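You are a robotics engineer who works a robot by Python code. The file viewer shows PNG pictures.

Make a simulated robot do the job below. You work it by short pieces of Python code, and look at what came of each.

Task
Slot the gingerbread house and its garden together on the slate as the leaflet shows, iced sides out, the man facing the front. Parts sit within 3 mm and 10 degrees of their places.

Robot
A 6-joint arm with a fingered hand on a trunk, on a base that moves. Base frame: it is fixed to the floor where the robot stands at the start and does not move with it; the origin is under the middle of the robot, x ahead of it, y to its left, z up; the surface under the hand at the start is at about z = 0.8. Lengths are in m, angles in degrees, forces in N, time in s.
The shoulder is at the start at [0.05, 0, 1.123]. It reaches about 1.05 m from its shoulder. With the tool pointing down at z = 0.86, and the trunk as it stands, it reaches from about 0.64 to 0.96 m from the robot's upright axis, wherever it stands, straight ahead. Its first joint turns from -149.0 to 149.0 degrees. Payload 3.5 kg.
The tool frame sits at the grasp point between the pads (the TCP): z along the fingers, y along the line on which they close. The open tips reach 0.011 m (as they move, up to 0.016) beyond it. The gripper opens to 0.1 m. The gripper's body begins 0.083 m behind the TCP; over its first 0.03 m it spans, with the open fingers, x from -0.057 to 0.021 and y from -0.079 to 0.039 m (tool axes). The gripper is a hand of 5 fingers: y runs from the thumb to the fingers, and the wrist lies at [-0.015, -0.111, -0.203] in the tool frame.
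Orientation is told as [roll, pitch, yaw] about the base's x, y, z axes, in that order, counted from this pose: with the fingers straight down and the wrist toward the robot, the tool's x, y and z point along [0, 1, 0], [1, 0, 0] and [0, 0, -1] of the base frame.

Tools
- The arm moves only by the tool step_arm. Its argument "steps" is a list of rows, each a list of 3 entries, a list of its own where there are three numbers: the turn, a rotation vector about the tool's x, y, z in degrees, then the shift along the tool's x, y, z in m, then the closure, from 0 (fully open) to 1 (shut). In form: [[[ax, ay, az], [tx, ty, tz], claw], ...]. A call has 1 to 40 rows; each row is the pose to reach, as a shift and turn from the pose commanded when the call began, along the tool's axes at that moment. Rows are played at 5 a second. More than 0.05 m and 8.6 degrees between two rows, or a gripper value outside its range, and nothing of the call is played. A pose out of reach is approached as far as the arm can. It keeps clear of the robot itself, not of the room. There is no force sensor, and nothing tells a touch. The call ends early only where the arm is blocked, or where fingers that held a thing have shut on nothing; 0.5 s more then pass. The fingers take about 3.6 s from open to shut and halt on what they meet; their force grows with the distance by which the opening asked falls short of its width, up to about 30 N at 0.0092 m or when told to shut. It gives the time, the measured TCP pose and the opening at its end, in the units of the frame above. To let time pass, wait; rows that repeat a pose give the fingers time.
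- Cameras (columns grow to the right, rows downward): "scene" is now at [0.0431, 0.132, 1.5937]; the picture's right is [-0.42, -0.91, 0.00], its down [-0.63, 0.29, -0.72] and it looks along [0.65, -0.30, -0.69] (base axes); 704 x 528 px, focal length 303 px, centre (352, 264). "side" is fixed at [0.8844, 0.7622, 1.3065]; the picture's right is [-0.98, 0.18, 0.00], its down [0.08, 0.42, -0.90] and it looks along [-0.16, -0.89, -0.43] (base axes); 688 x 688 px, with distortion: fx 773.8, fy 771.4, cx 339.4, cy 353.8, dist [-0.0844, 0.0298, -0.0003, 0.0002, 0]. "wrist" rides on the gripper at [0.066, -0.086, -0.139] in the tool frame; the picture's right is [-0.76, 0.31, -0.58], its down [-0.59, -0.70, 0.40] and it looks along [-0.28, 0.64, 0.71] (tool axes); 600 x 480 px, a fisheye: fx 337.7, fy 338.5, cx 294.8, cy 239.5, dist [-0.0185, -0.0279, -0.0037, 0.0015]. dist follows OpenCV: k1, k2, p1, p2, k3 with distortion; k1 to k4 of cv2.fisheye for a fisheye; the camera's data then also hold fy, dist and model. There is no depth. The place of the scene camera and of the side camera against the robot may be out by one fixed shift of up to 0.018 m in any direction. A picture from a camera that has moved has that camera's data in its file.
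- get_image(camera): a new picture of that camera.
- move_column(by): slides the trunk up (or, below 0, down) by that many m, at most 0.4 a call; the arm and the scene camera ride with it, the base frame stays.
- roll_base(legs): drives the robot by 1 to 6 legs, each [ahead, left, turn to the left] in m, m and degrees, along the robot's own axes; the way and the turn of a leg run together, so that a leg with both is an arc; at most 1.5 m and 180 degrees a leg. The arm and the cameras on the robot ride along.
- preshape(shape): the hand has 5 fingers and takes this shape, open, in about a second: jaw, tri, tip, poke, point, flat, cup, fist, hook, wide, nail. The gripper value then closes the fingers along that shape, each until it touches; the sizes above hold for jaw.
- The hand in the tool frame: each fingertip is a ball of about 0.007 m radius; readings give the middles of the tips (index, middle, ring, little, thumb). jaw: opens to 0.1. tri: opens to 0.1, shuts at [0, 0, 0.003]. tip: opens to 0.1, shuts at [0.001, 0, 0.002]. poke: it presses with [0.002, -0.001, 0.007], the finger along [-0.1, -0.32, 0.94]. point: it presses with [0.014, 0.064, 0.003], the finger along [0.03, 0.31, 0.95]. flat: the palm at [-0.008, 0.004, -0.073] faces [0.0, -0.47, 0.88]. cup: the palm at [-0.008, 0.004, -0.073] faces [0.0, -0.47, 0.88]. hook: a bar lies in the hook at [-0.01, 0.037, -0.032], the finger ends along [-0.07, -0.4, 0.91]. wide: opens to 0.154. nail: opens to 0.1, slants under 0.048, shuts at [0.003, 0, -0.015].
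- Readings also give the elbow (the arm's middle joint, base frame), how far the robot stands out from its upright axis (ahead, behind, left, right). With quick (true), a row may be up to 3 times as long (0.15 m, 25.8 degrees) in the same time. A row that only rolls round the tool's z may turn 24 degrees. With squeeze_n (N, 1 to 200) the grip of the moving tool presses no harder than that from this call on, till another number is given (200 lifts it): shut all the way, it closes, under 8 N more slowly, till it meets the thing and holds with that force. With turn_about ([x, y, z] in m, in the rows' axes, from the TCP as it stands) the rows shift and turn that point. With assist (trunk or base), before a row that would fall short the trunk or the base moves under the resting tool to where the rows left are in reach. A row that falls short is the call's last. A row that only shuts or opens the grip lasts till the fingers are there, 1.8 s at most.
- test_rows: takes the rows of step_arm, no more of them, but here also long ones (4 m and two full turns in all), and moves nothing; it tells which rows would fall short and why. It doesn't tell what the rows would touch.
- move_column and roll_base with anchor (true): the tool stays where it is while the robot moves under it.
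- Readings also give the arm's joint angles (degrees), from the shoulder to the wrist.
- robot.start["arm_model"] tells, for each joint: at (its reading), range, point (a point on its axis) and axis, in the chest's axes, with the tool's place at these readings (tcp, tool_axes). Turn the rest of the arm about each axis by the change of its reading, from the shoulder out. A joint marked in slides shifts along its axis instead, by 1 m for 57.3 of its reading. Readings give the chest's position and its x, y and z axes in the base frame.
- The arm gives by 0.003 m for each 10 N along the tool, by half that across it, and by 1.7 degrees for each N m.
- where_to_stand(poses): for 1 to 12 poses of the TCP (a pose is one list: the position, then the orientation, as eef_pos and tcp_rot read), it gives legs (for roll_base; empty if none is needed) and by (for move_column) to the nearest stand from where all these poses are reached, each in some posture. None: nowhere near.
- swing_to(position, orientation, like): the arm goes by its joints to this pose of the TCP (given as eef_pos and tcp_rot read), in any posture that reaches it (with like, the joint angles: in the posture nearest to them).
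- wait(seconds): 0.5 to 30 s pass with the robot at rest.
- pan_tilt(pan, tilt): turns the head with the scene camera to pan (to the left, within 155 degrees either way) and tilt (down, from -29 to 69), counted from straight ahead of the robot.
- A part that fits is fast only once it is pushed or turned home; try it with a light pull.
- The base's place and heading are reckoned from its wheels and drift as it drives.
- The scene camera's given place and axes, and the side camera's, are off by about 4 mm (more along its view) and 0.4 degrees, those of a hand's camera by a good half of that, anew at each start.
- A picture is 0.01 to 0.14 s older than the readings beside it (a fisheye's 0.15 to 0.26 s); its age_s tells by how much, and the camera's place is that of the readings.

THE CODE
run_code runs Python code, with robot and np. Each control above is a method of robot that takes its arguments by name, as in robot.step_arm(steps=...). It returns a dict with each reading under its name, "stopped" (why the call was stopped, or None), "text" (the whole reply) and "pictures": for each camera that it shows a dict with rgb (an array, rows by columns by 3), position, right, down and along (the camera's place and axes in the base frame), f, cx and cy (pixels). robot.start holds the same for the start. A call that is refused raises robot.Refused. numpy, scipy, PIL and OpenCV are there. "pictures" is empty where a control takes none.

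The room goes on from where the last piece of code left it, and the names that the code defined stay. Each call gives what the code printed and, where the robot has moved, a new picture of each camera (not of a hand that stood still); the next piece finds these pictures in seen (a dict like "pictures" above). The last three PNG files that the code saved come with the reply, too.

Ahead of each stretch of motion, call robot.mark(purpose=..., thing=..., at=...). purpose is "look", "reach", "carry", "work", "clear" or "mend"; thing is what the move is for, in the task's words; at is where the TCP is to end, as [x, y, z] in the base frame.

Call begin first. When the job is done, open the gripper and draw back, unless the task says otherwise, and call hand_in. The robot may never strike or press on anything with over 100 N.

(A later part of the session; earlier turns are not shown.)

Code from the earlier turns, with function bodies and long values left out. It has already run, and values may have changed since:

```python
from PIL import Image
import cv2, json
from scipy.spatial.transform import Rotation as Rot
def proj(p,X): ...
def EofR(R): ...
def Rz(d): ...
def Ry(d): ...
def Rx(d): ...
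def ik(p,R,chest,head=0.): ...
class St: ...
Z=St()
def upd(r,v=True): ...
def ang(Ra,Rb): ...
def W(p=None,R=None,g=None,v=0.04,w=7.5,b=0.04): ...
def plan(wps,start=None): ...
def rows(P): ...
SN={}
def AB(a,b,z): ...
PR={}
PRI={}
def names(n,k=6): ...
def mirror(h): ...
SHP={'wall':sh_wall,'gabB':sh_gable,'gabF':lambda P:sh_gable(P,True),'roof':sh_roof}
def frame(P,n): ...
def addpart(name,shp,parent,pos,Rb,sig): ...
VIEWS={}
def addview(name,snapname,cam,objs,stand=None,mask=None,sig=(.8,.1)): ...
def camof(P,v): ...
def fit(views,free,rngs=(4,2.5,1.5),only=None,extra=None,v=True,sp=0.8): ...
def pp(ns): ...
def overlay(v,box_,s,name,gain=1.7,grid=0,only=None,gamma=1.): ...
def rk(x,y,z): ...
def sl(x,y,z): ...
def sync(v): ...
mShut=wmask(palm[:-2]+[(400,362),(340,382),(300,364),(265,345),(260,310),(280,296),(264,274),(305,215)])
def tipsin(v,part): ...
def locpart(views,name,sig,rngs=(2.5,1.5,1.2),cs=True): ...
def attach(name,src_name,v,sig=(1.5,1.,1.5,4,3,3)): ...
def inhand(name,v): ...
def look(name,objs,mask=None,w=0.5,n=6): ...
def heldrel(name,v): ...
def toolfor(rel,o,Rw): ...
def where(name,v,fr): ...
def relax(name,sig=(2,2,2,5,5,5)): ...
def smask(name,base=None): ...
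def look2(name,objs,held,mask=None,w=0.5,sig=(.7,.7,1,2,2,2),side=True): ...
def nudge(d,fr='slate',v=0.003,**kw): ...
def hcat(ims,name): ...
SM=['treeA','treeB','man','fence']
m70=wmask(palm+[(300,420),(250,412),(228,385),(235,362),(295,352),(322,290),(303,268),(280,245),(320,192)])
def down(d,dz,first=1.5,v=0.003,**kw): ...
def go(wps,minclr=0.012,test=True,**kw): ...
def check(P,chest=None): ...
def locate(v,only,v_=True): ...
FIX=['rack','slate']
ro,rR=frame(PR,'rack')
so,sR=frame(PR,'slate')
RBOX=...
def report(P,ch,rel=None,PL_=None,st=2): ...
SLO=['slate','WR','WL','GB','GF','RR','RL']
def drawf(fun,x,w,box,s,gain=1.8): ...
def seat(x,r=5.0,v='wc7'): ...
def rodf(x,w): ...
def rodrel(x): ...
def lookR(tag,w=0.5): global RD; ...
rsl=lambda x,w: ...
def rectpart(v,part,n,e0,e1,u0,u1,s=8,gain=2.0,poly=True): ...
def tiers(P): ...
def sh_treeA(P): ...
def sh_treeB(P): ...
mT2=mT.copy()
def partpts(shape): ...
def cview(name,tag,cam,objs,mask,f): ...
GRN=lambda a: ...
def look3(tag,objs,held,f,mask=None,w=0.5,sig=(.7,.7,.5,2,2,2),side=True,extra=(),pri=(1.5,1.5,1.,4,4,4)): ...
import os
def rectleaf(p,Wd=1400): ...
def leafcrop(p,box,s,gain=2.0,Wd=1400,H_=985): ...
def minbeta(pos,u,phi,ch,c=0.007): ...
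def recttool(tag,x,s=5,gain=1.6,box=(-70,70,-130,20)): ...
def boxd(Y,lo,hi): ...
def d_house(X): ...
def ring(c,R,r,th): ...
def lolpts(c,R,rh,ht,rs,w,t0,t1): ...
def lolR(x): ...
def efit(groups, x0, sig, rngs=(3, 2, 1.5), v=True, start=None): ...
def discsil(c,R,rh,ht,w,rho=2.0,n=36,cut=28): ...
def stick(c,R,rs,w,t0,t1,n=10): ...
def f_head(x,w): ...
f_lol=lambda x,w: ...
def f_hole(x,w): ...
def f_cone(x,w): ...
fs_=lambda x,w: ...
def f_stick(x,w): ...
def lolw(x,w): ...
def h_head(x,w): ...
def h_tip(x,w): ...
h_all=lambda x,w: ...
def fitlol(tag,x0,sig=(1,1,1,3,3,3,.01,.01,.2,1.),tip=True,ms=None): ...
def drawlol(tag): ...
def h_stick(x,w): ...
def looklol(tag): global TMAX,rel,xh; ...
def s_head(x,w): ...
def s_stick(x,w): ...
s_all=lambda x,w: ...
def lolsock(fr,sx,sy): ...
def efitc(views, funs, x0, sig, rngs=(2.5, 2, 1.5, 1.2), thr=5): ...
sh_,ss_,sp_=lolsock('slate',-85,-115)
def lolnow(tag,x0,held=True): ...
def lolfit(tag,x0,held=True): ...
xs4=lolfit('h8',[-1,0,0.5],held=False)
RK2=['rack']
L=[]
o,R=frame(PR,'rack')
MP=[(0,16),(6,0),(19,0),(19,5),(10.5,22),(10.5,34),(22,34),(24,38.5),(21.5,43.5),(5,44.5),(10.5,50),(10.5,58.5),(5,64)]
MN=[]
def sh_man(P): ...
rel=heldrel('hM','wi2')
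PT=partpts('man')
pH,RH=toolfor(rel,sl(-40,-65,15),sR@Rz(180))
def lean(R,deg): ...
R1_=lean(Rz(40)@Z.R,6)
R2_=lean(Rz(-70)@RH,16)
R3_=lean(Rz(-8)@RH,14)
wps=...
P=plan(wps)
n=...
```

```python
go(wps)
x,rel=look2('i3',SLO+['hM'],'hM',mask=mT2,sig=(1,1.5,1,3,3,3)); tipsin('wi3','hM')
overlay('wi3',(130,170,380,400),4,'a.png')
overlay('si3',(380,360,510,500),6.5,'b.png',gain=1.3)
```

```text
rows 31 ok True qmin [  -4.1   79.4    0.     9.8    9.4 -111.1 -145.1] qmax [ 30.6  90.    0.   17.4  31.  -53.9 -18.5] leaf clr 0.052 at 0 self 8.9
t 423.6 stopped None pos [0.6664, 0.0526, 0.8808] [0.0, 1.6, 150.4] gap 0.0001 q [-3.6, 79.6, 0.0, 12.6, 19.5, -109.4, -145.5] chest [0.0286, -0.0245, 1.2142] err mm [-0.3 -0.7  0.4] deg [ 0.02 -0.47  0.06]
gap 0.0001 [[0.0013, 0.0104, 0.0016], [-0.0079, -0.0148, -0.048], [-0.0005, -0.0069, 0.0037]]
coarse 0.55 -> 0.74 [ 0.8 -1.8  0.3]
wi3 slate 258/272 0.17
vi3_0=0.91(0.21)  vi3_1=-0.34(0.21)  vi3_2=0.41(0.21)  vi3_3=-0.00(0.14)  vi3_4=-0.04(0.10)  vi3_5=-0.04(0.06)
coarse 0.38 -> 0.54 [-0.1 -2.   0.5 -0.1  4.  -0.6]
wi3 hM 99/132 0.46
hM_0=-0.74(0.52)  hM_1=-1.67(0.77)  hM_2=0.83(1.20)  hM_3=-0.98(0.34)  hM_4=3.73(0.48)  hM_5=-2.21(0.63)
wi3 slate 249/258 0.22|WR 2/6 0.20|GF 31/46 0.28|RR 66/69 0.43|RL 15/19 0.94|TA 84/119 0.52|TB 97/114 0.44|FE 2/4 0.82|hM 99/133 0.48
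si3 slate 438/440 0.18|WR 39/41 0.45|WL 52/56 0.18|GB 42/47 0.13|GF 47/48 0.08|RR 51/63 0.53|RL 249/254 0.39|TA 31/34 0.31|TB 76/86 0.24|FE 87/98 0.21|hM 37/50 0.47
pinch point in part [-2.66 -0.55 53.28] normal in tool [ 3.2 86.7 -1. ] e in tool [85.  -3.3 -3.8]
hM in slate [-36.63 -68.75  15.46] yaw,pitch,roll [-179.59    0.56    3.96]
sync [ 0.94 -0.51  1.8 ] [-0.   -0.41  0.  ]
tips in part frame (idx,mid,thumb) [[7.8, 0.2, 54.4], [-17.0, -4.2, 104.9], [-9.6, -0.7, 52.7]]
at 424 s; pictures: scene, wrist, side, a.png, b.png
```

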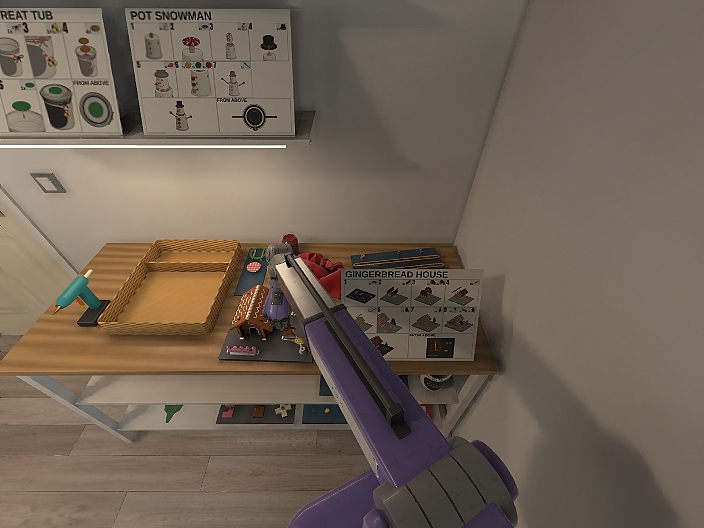

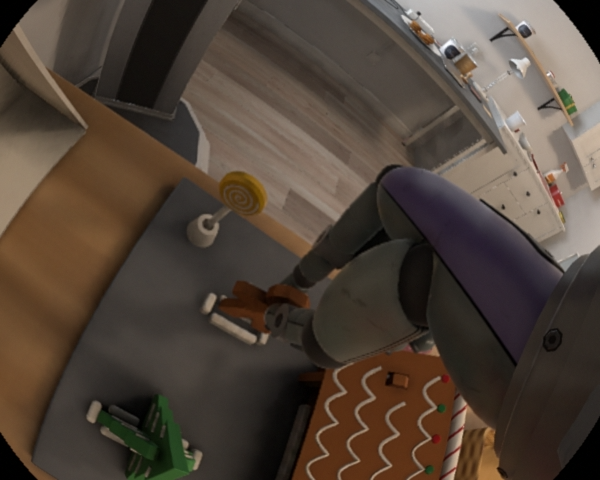

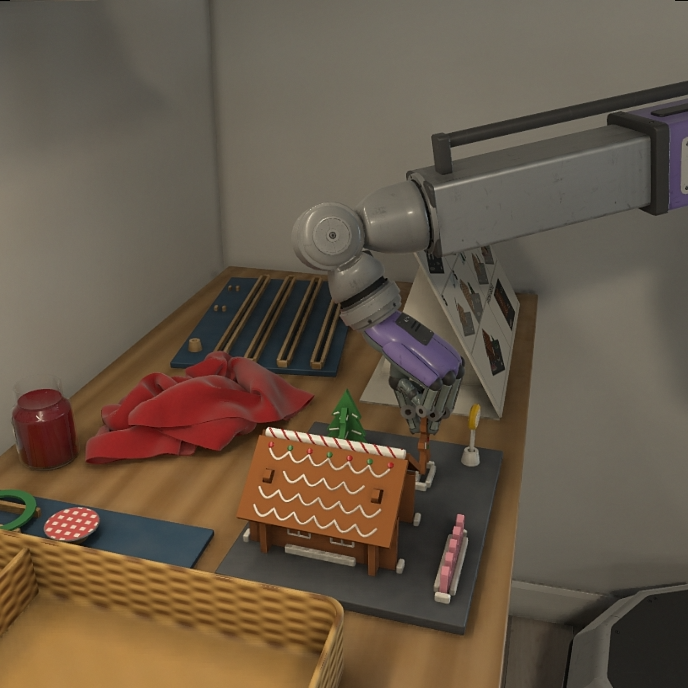

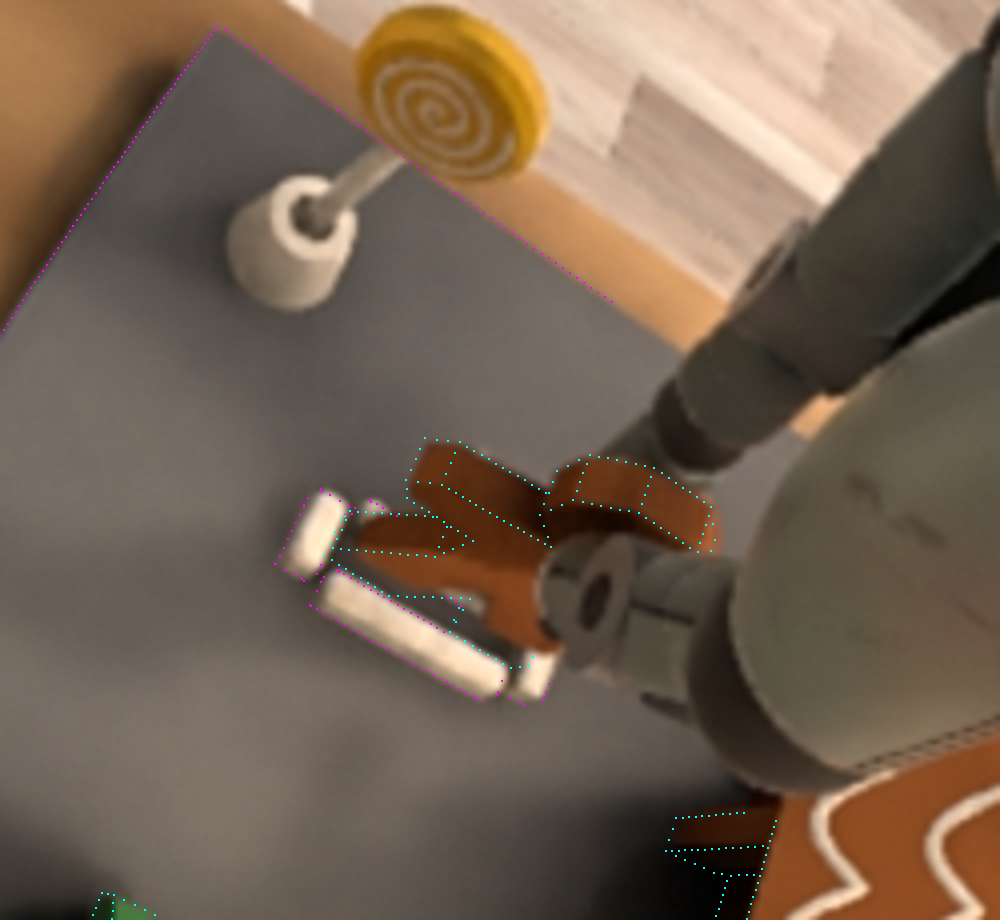

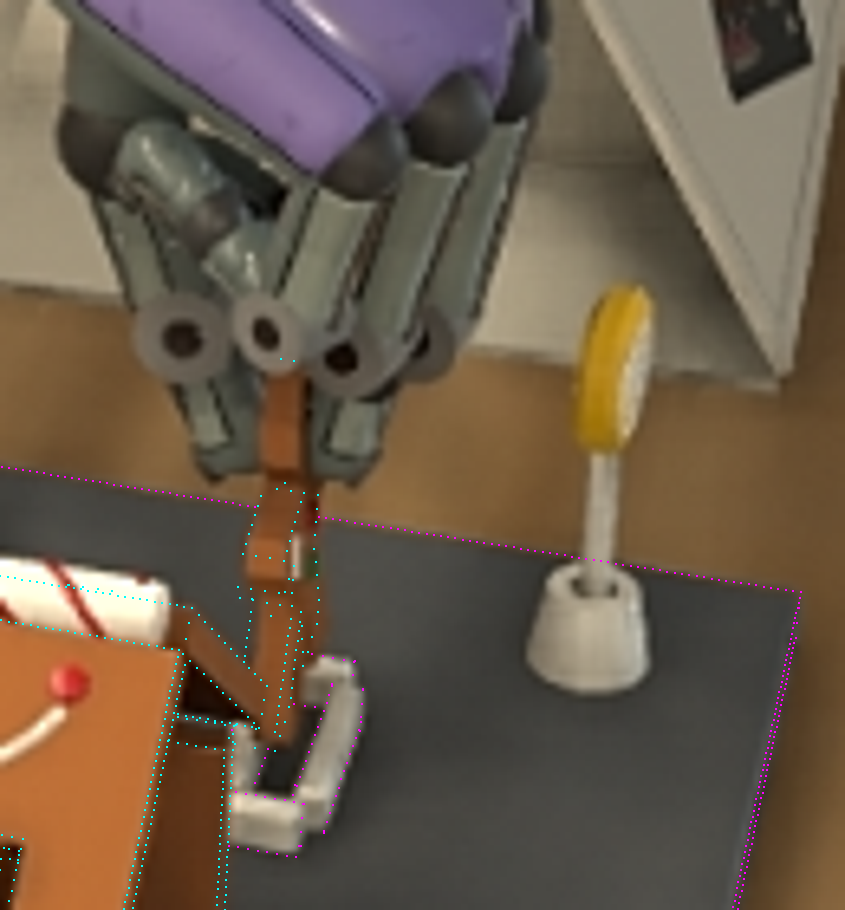

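```python
BRN=lambda a: 20+1.6*np.maximum(a[...,0]-a[...,2]-8,0)
cview('wi3g','i3','wrist',SLO+['hM'],mT2,BRN)
for st in ([0,-1.5,0,-5,0,-2],[0,-1.5,0,-7,0,0],[0,-1.5,0,-3,0,-3]):
    for n,v_ in zip(names('hM_'),st): PR[n]=v_
    relax('hM',(1.5,1.5,1.,4,4,4)); locpart(['wi3g'],'hM',(.7,.7,.5,2,2,2)); fit(['wi3g','si3'],names('hM_'),rngs=(2,1.5,1.2),only=['hM']); inhand('hM','wi3'); where('hM','wi3','slate')
overlay('wi3',(190,260,320,360),7,'t1.png'); overlay('si3',(395,405,455,500),7.3,'t2.png',gain=1.3); hcat([Image.open('t1.png'),Image.open('t2.png')],'a.png')
for vs in (['wi3'],['si3'],['wi3','si3'],['wi3','wh8'],['wi3','si3','wh8','sh9']):
    x5=efitc(vs,[sh_,ss_],xs4,[4,2,2,.01,.01,.01,.2]); print(np.round(sR.T@(sp_(x5)[0]-so),2))
fl=lambda x,w:(np.r_[sh_(x,w)[0],ss_(x,w)[0]],None)
hcat([drawf(fl,x5,'wi3',(180,160,280,255),7,1.6),drawf(fl,x5,'si3',(450,390,495,470),8,1.4)],'b.png')
```

```text
coarse 0.63 -> 0.68 [-0.5 -0.1  0.   0.1 -0.6 -1.3]
wi3g hM 116/125 0.30
hM_0=-0.64(0.33)  hM_1=-1.58(0.48)  hM_2=-0.22(0.72)  hM_3=-4.69(0.24)  hM_4=-0.60(0.36)  hM_5=-3.81(0.57)
wi3g hM 120/129 0.30
si3 hM 49/54 0.33
pinch point in part [-2.53 -0.89 51.72] normal in tool [ 4.6 83.5 -4.6] e in tool [85.4 -4.5  1. ]
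hM in slate [-39.78 -64.84  17.08] yaw,pitch,roll [-178.17   -3.04   -0.81]
coarse 0.48 -> 0.64 [-0.6 -0.4 -0.1  2.5 -0.4 -2.4]
wi3g hM 116/125 0.31
hM_0=-0.62(0.33)  hM_1=-1.60(0.48)  hM_2=-0.24(0.72)  hM_3=-4.68(0.24)  hM_4=-0.63(0.36)  hM_5=-3.61(0.57)
wi3g hM 117/126 0.32
si3 hM 48/54 0.34
pinch point in part [-2.51 -0.91 51.71] normal in tool [ 4.5 83.5 -4.6] e in tool [85.4 -4.5  0.9]
hM in slate [-39.76 -64.97  17.09] yaw,pitch,roll [-178.24   -3.04   -0.68]
coarse 0.62 -> 0.67 [-0.7 -0.1 -0.  -2.1 -0.6 -0.5]
wi3g hM 117/125 0.32
hM_0=-0.66(0.33)  hM_1=-1.55(0.48)  hM_2=-0.19(0.72)  hM_3=-4.68(0.25)  hM_4=-0.64(0.36)  hM_5=-3.88(0.57)
wi3g hM 120/129 0.31
si3 hM 48/54 0.34
pinch point in part [-2.52 -0.91 51.68] normal in tool [ 4.6 83.5 -4.6] e in tool [85.4 -4.5  1. ]
hM in slate [-39.76 -64.86  17.12] yaw,pitch,roll [-178.17   -3.04   -0.81]
['wi3'] [-5.11, -0.94, -3.16, 62.54, 15.0, 3.14, 2.66] sd [0.75, 0.09, 0.06, 0.01, 0.01, 0.01, 0.07] [44, 23] 0.21
[ -85.91 -111.94   62.45]
['si3'] [-5.48, -0.86, -2.68, 62.54, 15.0, 3.14, 2.48] sd [0.79, 0.12, 0.28, 0.01, 0.01, 0.01, 0.1] [45, 23] 0.22
[ -85.83 -112.41   62.47]
['wi3', 'si3'] [-5.19, -0.92, -3.13, 62.54, 15.0, 3.14, 2.63] sd [0.55, 0.07, 0.06, 0.01, 0.01, 0.01, 0.06] [43, 23, 46, 23] 0.26
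[ -85.89 -111.96   62.45]
['wi3', 'wh8'] [-7.28, -0.35, -2.85, 62.55, 15.0, 3.14, 2.61] sd [0.47, 0.08, 0.07, 0.01, 0.01, 0.01, 0.05] [41, 24, 39, 24] 0.33
[ -85.34 -112.23   62.48]
['wi3', 'si3', 'wh8', 'sh9'] [-7.23, -0.43, -2.87, 62.56, 15.0, 3.14, 2.59] sd [0.41, 0.06, 0.06, 0.02, 0.01, 0.01, 0.04] [42, 24, 47, 23, 38, 24, 44, 23] 0.31
[ -85.42 -112.22   62.49]
at 424 s; pictures: t2.png, a.png, b.png
```

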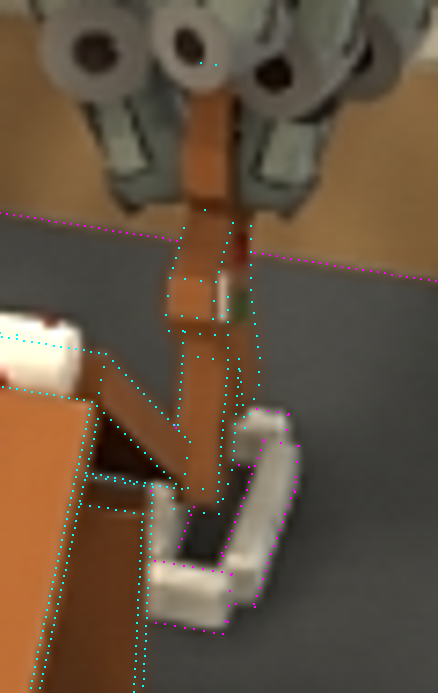

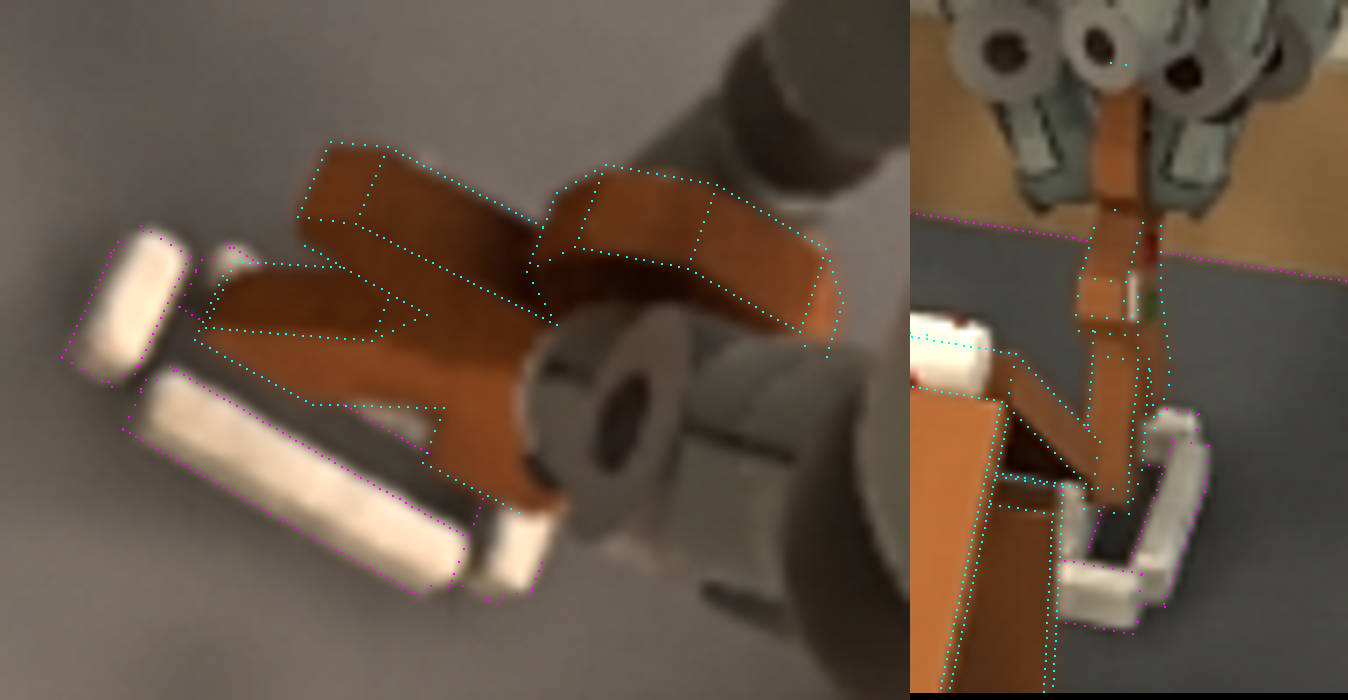

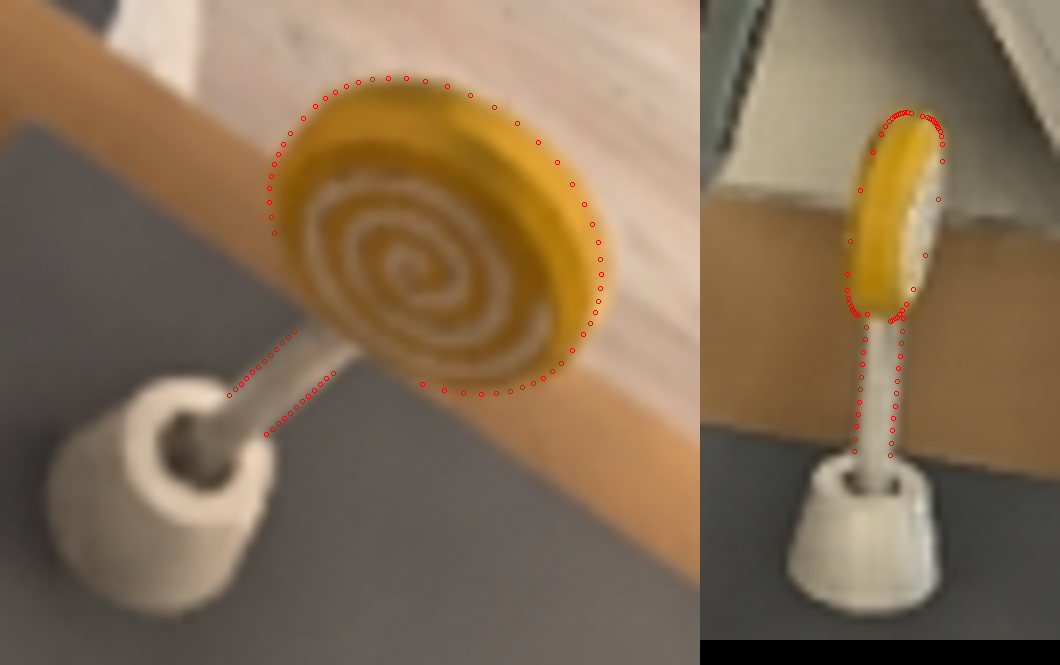

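```python
def lookman(tag):
    relax('hM',(1.5,1.5,1.,4,4,4)); look(tag,SLO+['hM'],mT2); cview('w'+tag+'g',tag,'wrist',SLO+['hM'],mT2,BRN); addview('s'+tag,tag,'side',SLO+['hM'],None,smask(tag))
    locpart(['w'+tag+'g'],'hM',(.7,1,.5,2,2,2)); fit(['w'+tag+'g','s'+tag],names('hM_'),rngs=(2,1.5,1.2),only=['hM']); inhand('hM','w'+tag); x=where('hM','w'+tag,'slate'); sync('w'+tag)
    overlay('w'+tag,(190,260,320,360),7,'/tmp/t1.png'); overlay('s'+tag,(395,405,455,500),7.3,'/tmp/t2.png',gain=1.3); hcat([Image.open('/tmp/t1.png'),Image.open('/tmp/t2.png')],'a.png')
    return x,heldrel('hM','w'+tag)
locate('wi3',FIX); fit(['wi3g','si3'],names('hM_'),rngs=(1.5,1.2),only=['hM']); where('hM','wi3','slate'); sync('wi3'); rel=heldrel('hM','wi3')
p,R=toolfor(rel,sl(-40,-65,11.0),sR@Rz(180.4)@Ry(-1.0)@Rx(-0.3)); print(sR.T@(p-Z.p)*1000)
go([W(p,R,v=0.002,w=1.0)])
x,rel=lookman('i4')
```

```text
coarse 0.55 -> 0.73 [ 0.8 -1.9  0.4]
wi3 slate 260/274 0.18
vi3_0=0.91(0.21)  vi3_1=-0.34(0.21)  vi3_2=0.41(0.21)  vi3_3=-0.00(0.14)  vi3_4=-0.04(0.10)  vi3_5=-0.04(0.06)
wi3g hM 120/129 0.32
si3 hM 47/54 0.32
hM in slate [-39.72 -64.87  17.21] yaw,pitch,roll [-178.21   -3.     -0.93]
sync [-0.04 -0.13  0.12] [ 0.08 -0.08 -0.07]
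[-2.1777  0.3289 -6.0706]
rows 6 ok True qmin [  -4.    79.3    0.    12.2   18.8 -109.2 -145.3] qmax [  -3.6   79.6    0.    12.6   19.6 -107.  -144. ] leaf clr 0.079 at 5 self 10.8
t 425.5 stopped None pos [0.6648, 0.0541, 0.8754] [0.6, 3.3, 149.1] gap 0.0001 q [-3.9, 79.2, 0.0, 12.3, 18.9, -107.3, -144.3] chest [0.0286, -0.0244, 1.2142] err mm [-1.   0.1 -0.9] deg [0.01 0.37 0.16]
gap 0.0001 [[0.0013, 0.0104, 0.0016], [-0.0079, -0.0148, -0.048], [-0.0005, -0.0069, 0.0037]]
coarse 0.57 -> 0.72 [ 1.7 -1.5  0.5]
wi4 slate 260/271 0.18
vi4_0=1.81(0.20)  vi4_1=-0.12(0.19)  vi4_2=0.66(0.20)  vi4_3=-0.02(0.14)  vi4_4=-0.02(0.10)  vi4_5=-0.07(0.06)
coarse 0.65 -> 0.66 [-0.1 -0.   0.  -0.4 -0.2  0.5]
wi4g hM 107/126 0.30
hM_0=-0.46(0.32)  hM_1=-1.93(0.46)  hM_2=-0.67(0.69)  hM_3=-4.94(0.23)  hM_4=-0.68(0.35)  hM_5=-3.20(0.54)
wi4g hM 107/126 0.26
si4 hM 39/50 0.23
pinch point in part [-2.32 -1.03 51.36] normal in tool [ 4.3 83.5 -4.8] e in tool [85.7 -4.3  0.8]
hM in slate [-39.65 -65.14  10.56] yaw,pitch,roll [-179.75   -1.6    -0.05]
sync [ 0.7  -0.12 -0.82] [0.11 0.33 0.17]
at 426 s; pictures: scene, wrist, side, t1.png, t2.png, a.png
```

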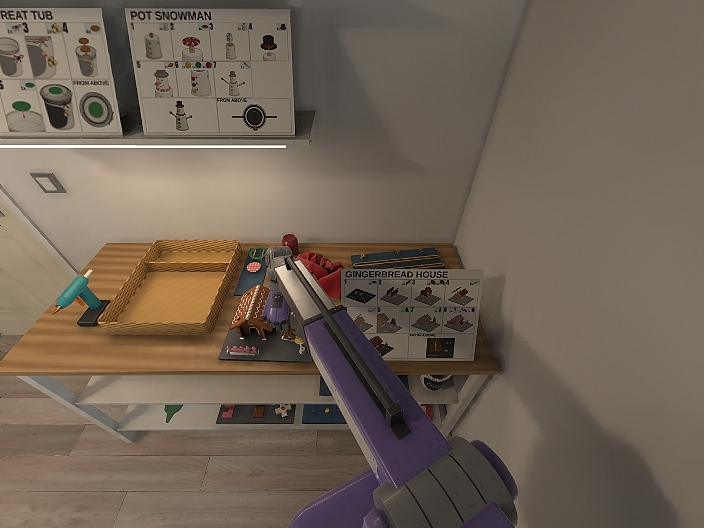

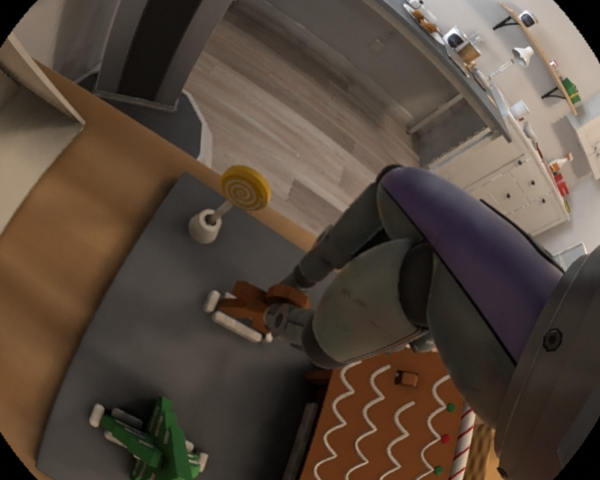

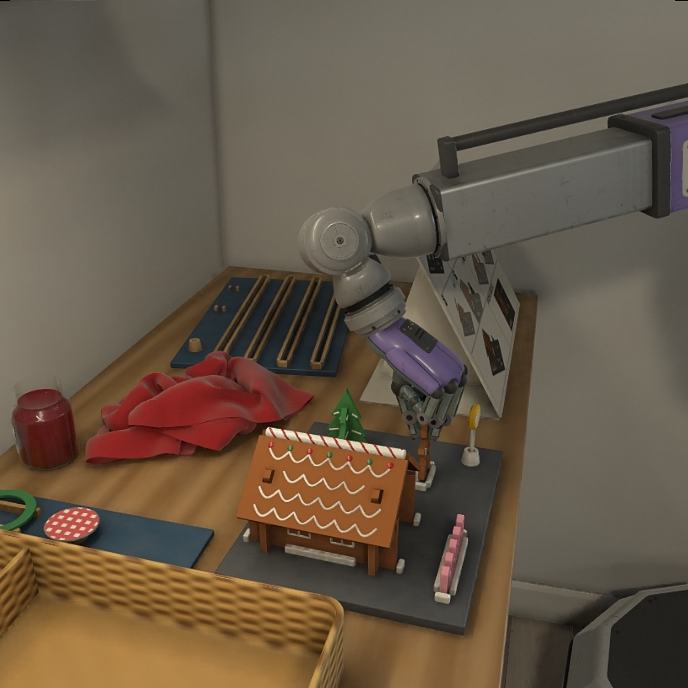

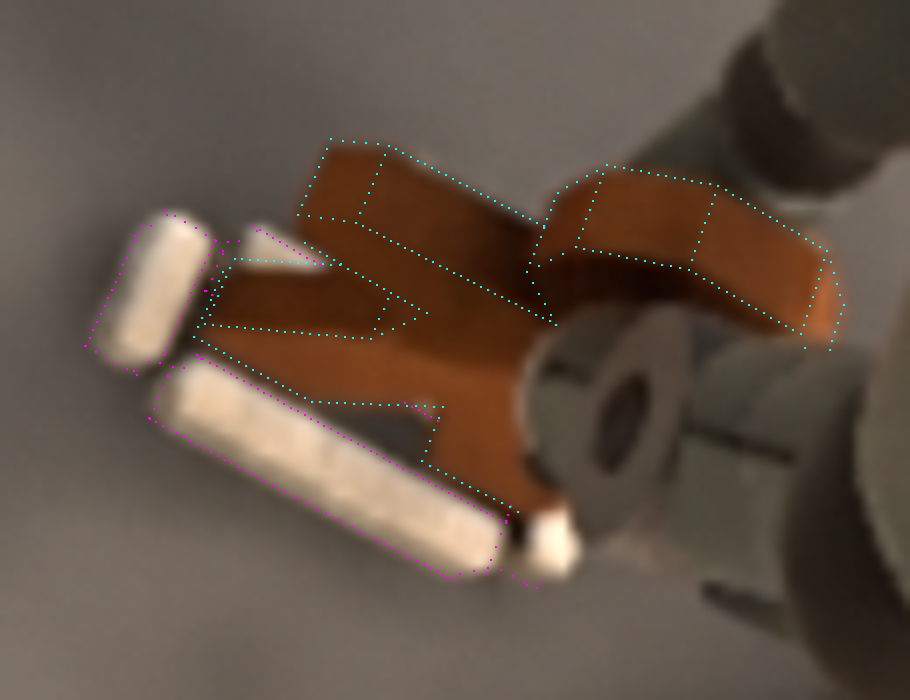

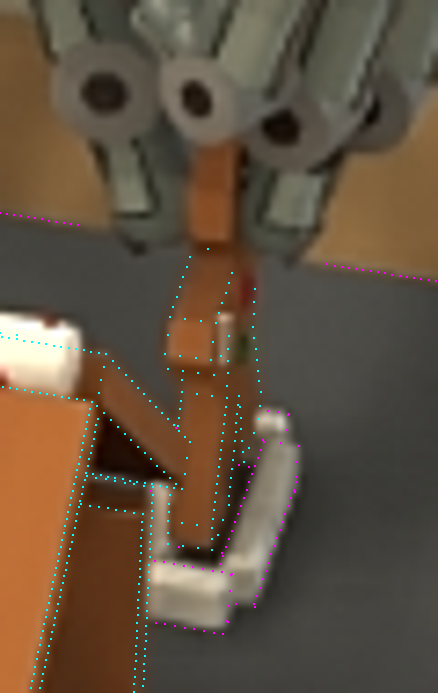

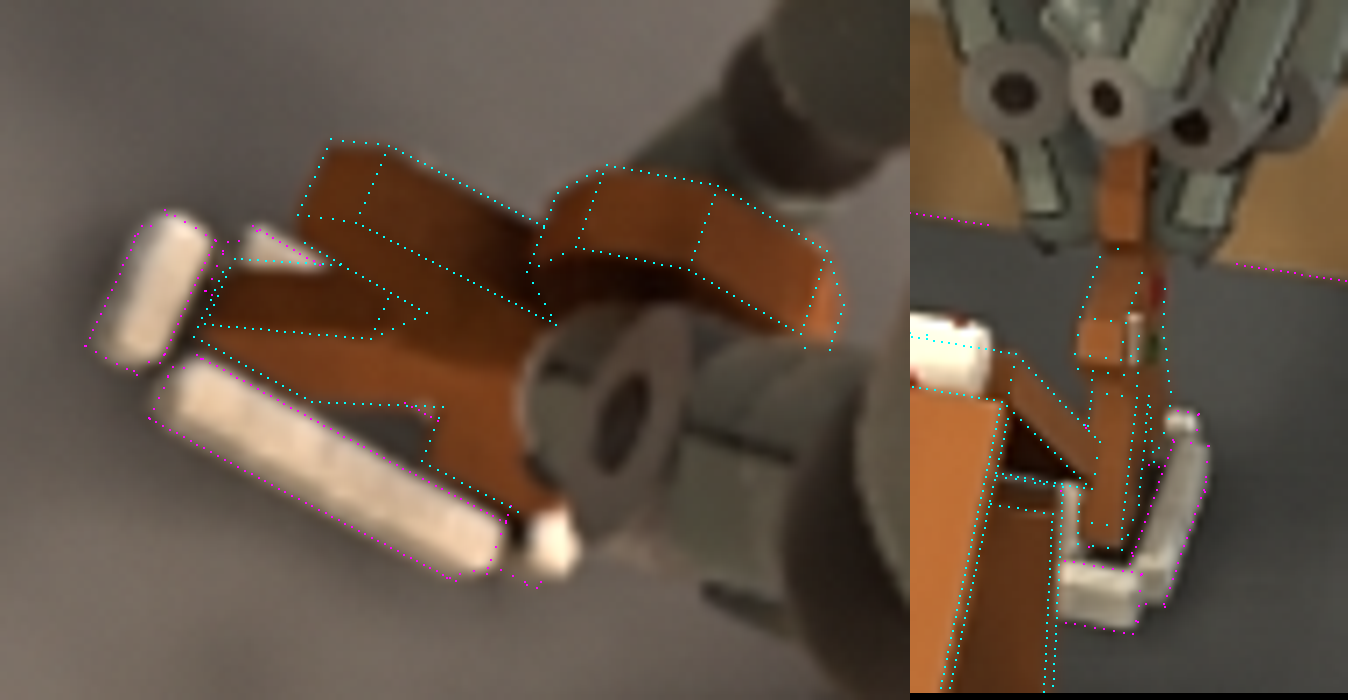

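```python
down([-0.5,0.0],6.0,first=1.0,v=0.002)
x,rel=lookman('i5')
e=Rot.from_matrix(x[1]).as_euler('ZYX',degrees=True)
if abs(e[2])<1.3 and x[0][2]<5.6 and abs(e[1]+1.6)<2.5:
    nudge([-0.5,0,-x[0][2]-0.3],v=0.002)
    x,rel=lookman('i6')
os.remove('/tmp/t1.png'); os.remove('/tmp/t2.png')
```

```text
rows 6 ok True qmin [  -4.    78.7    0.    12.4   18.9 -107.3 -144.3] qmax [  -4.    79.2    0.    12.4   18.9 -106.8 -144.2] leaf clr 0.08 at 0 self 12.7
t 427.4 stopped None pos [0.6656, 0.0537, 0.8696] [0.6, 3.3, 149.1] gap 0.0001 q [-3.9, 78.8, 0.0, 12.3, 18.9, -106.9, -144.4] chest [0.0286, -0.0245, 1.2142] err mm [-0.5 -0.4  0.1] deg [-0.11  0.04 -0.01]
gap 0.0001 [[0.0013, 0.0104, 0.0016], [-0.0079, -0.0148, -0.048], [-0.0005, -0.0069, 0.0037]]
coarse 0.63 -> 0.74 [ 0.5 -1.4  0.6]
wi5 slate 257/266 0.14
vi5_0=0.54(0.18)  vi5_1=0.05(0.18)  vi5_2=0.69(0.19)  vi5_3=-0.01(0.13)  vi5_4=-0.02(0.10)  vi5_5=-0.01(0.06)
coarse 0.60 -> 0.62 [ 0.4 -0.1 -0.1 -0.3  0.6 -0.2]
wi5g hM 102/126 0.31
hM_0=-0.33(0.32)  hM_1=-2.03(0.46)  hM_2=-0.95(0.69)  hM_3=-5.20(0.24)  hM_4=-0.72(0.42)  hM_5=-3.53(0.59)
wi5g hM 101/125 0.33
si5 hM 36/42 0.45
pinch point in part [-2.6  -0.71 51.86] normal in tool [ 4.6 83.3 -4.8] e in tool [85.2 -4.4  1.9]
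hM in slate [-41.18 -63.87   4.82] yaw,pitch,roll [-179.45   -1.56   -1.16]
sync [-0.69  0.31  0.75] [-0.03 -0.01  0.02]
rows 5 ok True qmin [  -4.    78.4    0.    12.4   18.8 -106.8 -144.4] qmax [  -4.    78.8    0.    12.4   18.8 -106.5 -144.3] leaf clr 0.081 at 0 self 13.2
t 429.0 stopped None pos [0.6639, 0.0538, 0.8655] [0.6, 3.3, 149.1] gap 0.0001 q [-3.9, 78.4, 0.0, 12.3, 18.9, -106.6, -144.5] chest [0.0285, -0.0245, 1.2142] err mm [-1.  -0.8  0.4] deg [-0.08  0.05 -0.04]
gap 0.0001 [[0.0013, 0.0104, 0.0016], [-0.0079, -0.0148, -0.048], [-0.0005, -0.0069, 0.0037]]
coarse 0.66 -> 0.73 [ 0.8 -0.5 -0.7]
wi6 slate 247/259 0.18
vi6_0=1.08(0.19)  vi6_1=0.88(0.17)  vi6_2=-0.03(0.20)  vi6_3=0.01(0.14)  vi6_4=-0.03(0.10)  vi6_5=-0.05(0.06)
coarse 0.58 -> 0.59 [ 0.  -0.   0.1  0.7  0.7  0.2]
wi6g hM 86/110 0.28
hM_0=-0.64(0.32)  hM_1=-1.80(0.49)  hM_2=-0.56(0.72)  hM_3=-3.86(0.39)  hM_4=-0.29(0.43)  hM_5=-3.93(0.78)
wi6g hM 85/109 0.30
si6 hM 33/36 0.31
pinch point in part [-2.49 -0.78 51.79] normal in tool [ 4.7 84.  -3.7] e in tool [85.3 -4.7  0.5]
hM in slate [-40.3  -65.29   0.21] yaw,pitch,roll [-179.34   -0.46    0.29]
sync [ 0.21 -0.15  0.5 ] [ 0.03 -0.02  0.  ]
at 430 s; pictures: scene, wrist, side, a.png
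```

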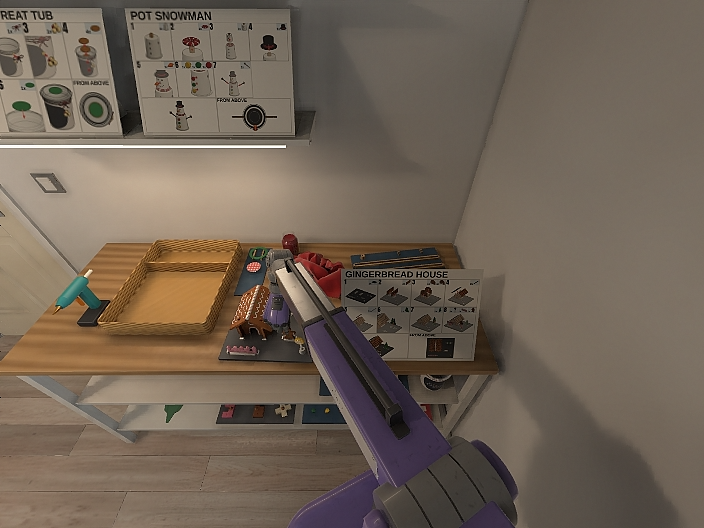

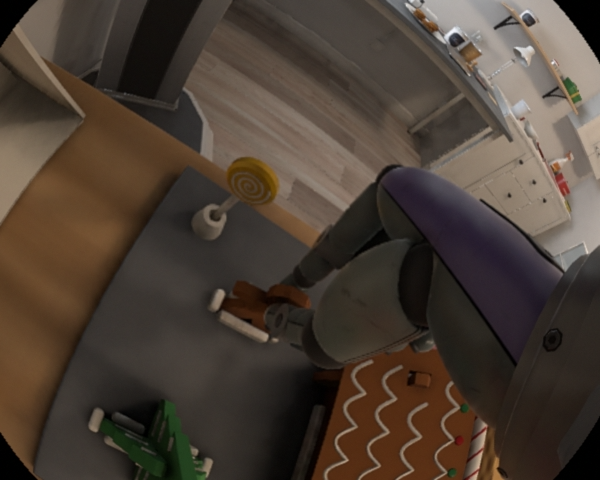

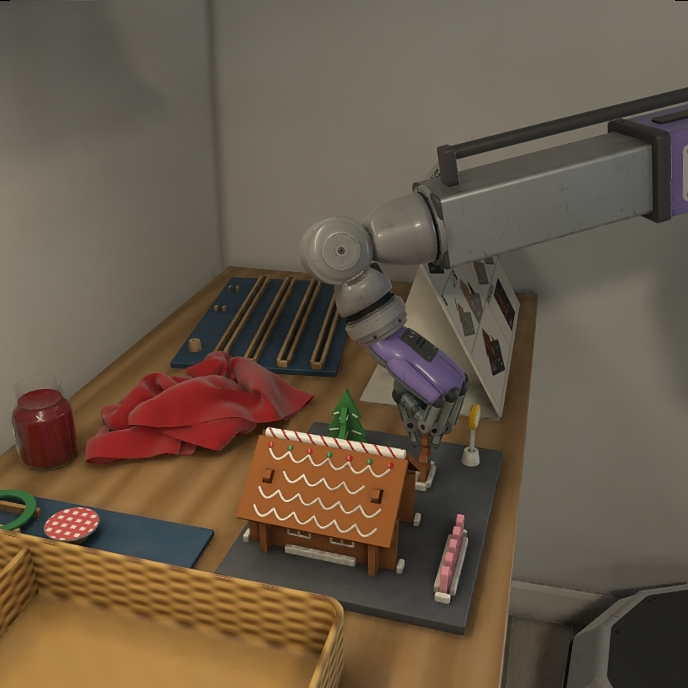

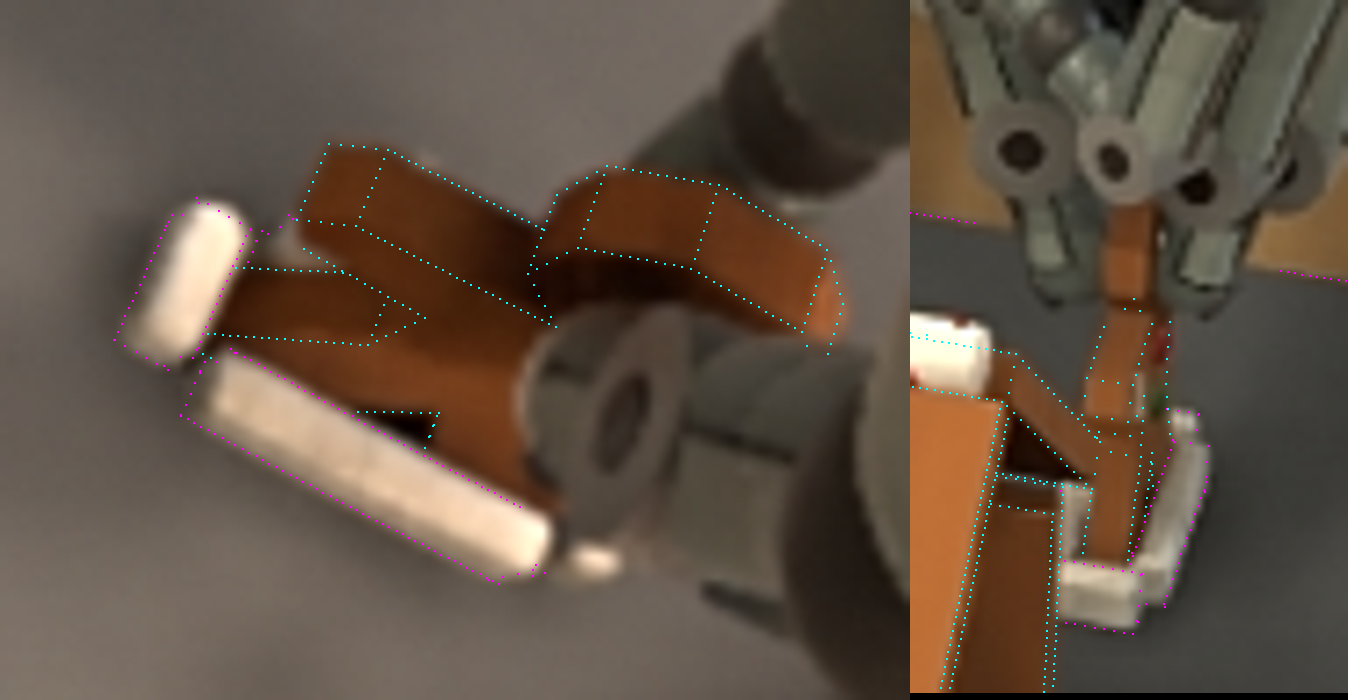

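```python
robot.mark(purpose='clear',thing='gingerbread man',at=(Z.p+[0,0,0.05]).tolist())
r=robot.step_arm(steps=[[[0,0,0],[0,0,0],g] for g in (0.95,0.90,0.85,0.80,0.76)]); Z.g=0.76; upd(r)
addpart('MA','man','slate',(-40,-65,0),Rz(180),(1,1,.7,1,3,2)); SLO.append('MA')
mO76=m70.copy(); cv2.circle(mO76,(272,350),27,0,-1); cv2.rectangle(mO76,(272,325),(320,385),0,-1)
look('i7',SLO,mO76); addview('si7','i7','side',SLO,None,smask('i7')); cview('wi7g','i7','wrist',SLO,mO76,BRN)
locpart(['wi7g'],'MA',(.7,.7,0,0,2,1)); fit(['wi7g','si7'],names('MA_'),rngs=(1.5,1.2),only=['MA']); where('MA','wi7','slate')
xq=x5.copy()
for t in ('i3','i4','i5','i6','i7'):
    xq=efitc(['w'+t,'s'+t],[sh_,ss_],np.r_[xq[:3],62.55,15,3.14,2.6],[4,2,2,.01,.01,.01,.2]); print(SN[t]['r']['clock'],np.round(sR.T@(sp_(xq)[0]-so),2))
overlay('wi7',(150,130,380,400),3.5,'a.png')
```

```text
t 431.6 stopped None pos [0.664, 0.0537, 0.8652] [0.6, 3.3, 149.1] gap 0.0298 q [-3.9, 78.4, 0.0, 12.3, 18.9, -106.5, -144.5] chest [0.0286, -0.0245, 1.2142] err mm [-1.1 -0.7 -0.4] deg [-0.11  0.07 -0.04]
gap 0.0302 [[0.0004, 0.0197, 0.0025], [-0.0084, -0.0125, -0.0315], [0.0, -0.0198, 0.002]]
coarse 0.65 -> 0.73 [ 1.  -0.4 -0.3]
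wi7 slate 227/238 0.20
vi7_0=1.14(0.21)  vi7_1=0.89(0.17)  vi7_2=0.07(0.20)  vi7_3=0.01(0.14)  vi7_4=-0.03(0.10)  vi7_5=-0.04(0.06)
coarse 0.54 -> 0.59 [-0.5  0.3 -0.7  0.2]
wi7g MA 111/136 0.31
MA_0=-40.54(0.34)  MA_1=-65.24(0.34)  MA_2=0.14(0.55)  MA_3=-0.28(0.35)  MA_4=-0.27(0.38)  MA_5=0.61(0.46)
wi7g MA 112/136 0.38
si7 MA 47/51 0.29
MA in slate [-40.47 -65.25   0.23] yaw,pitch,roll [-179.5     0.25    0.28]
['wi3', 'si3'] [-5.17, -0.93, -3.08, 62.55, 15.0, 3.14, 2.62] sd [0.56, 0.07, 0.06, 0.01, 0.01, 0.01, 0.06] [45, 23, 46, 23] 0.24
424.1 [ -85.9  -112.01   62.46]
['wi4', 'si4'] [-5.66, -0.99, -3.29, 62.55, 15.0, 3.14, 2.61] sd [0.52, 0.07, 0.06, 0.01, 0.01, 0.01, 0.05] [45, 24, 41, 23] 0.23
426.0 [ -85.96 -111.81   62.45]
['wi5', 'si5'] [-5.94, -1.01, -3.16, 62.55, 15.0, 3.14, 2.6] sd [0.52, 0.06, 0.06, 0.01, 0.01, 0.01, 0.05] [45, 22, 44, 24] 0.21
427.9 [ -85.98 -111.94   62.46]
['wi6', 'si6'] [-5.55, -1.01, -3.14, 62.55, 15.0, 3.14, 2.6] sd [0.54, 0.07, 0.05, 0.01, 0.01, 0.01, 0.05] [44, 24, 45, 23] 0.2
429.5 [ -85.98 -111.96   62.46]
['wi7', 'si7'] [-4.96, -1.03, -3.16, 62.55, 15.0, 3.14, 2.6] sd [0.5, 0.06, 0.05, 0.01, 0.01, 0.01, 0.05] [43, 22, 44, 24] 0.2
432.1 [ -86.   -111.94   62.46]
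at 432 s; pictures: scene, wrist, side, a.png
```

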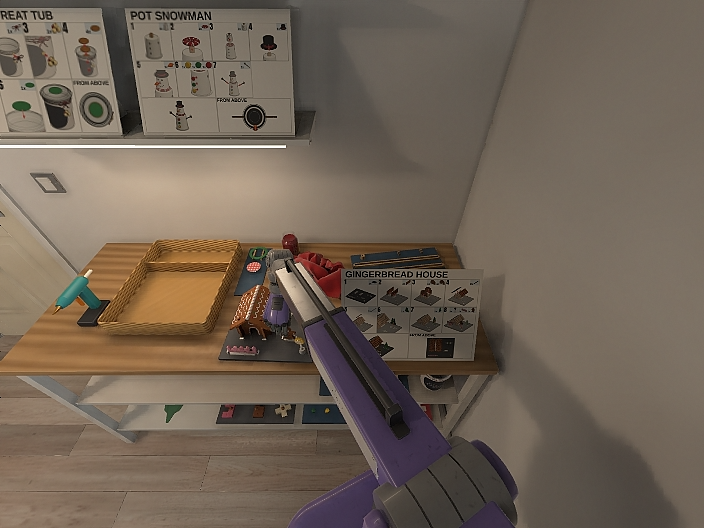

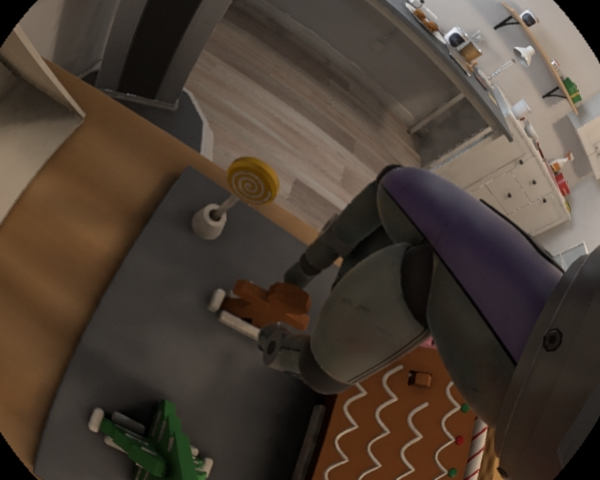

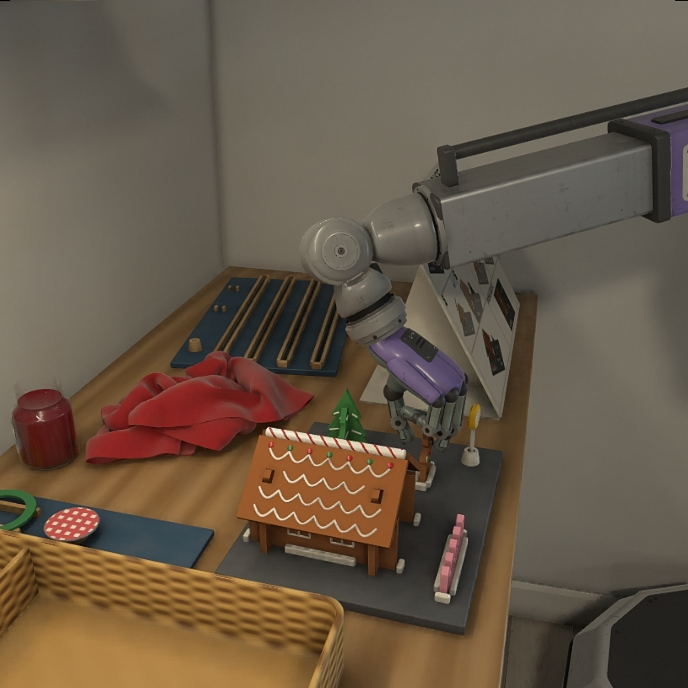

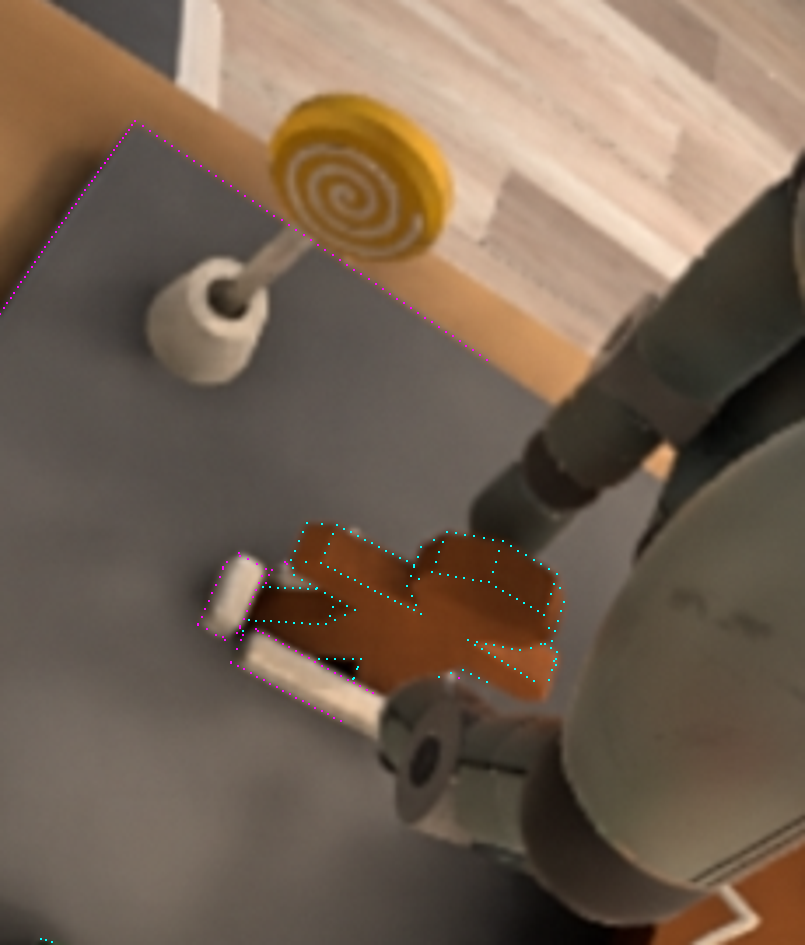

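```python
look('i8',SLO,mO76,w=15); addview('si8','i8','side',SLO,None,smask('i8'))
for t in ('i7','i8'):
    xq=efitc(['w'+t,'s'+t],[sh_,ss_],np.r_[xq[:3],62.55,15,3.14,2.6],[4,2,2,.01,.01,.01,.2]); print(SN[t]['r']['clock'],np.round(sR.T@(sp_(xq)[0]-so),2))
a,b=[np.asarray(SN[t]['wrist']['rgb'],float)[140:260,180:300] for t in ('i7','i8')]; b*=a.mean()/b.mean()
hcat([Image.fromarray(np.clip(q,0,255).astype(np.uint8)).resize((600,600),Image.BICUBIC) for q in (a*1.6,b*1.6,128+4*(b-a))],'a.png')
```

```text
gap 0.0302 [[0.0004, 0.0197, 0.0025], [-0.0084, -0.0125, -0.0315], [0.0, -0.0198, 0.002]]
coarse 0.66 -> 0.73 [ 1.  -0.5 -0.3]
wi8 slate 227/239 0.19
vi8_0=1.15(0.20)  vi8_1=0.89(0.17)  vi8_2=0.06(0.20)  vi8_3=0.01(0.14)  vi8_4=-0.03(0.10)  vi8_5=-0.04(0.06)
['wi7', 'si7'] [-5.04, -1.03, -3.18, 62.55, 15.0, 3.14, 2.59] sd [0.51, 0.06, 0.05, 0.01, 0.01, 0.01, 0.05] [43, 22, 42, 24] 0.2
432.1 [ -86.   -111.92   62.46]
['wi8', 'si8'] [-4.92, -1.0, -3.19, 62.55, 15.0, 3.14, 2.61] sd [0.5, 0.06, 0.06, 0.01, 0.01, 0.01, 0.05] [43, 22, 43, 24] 0.2
449.4 [ -85.97 -111.91   62.46]
at 450 s; pictures: scene, wrist, side, a.png
```

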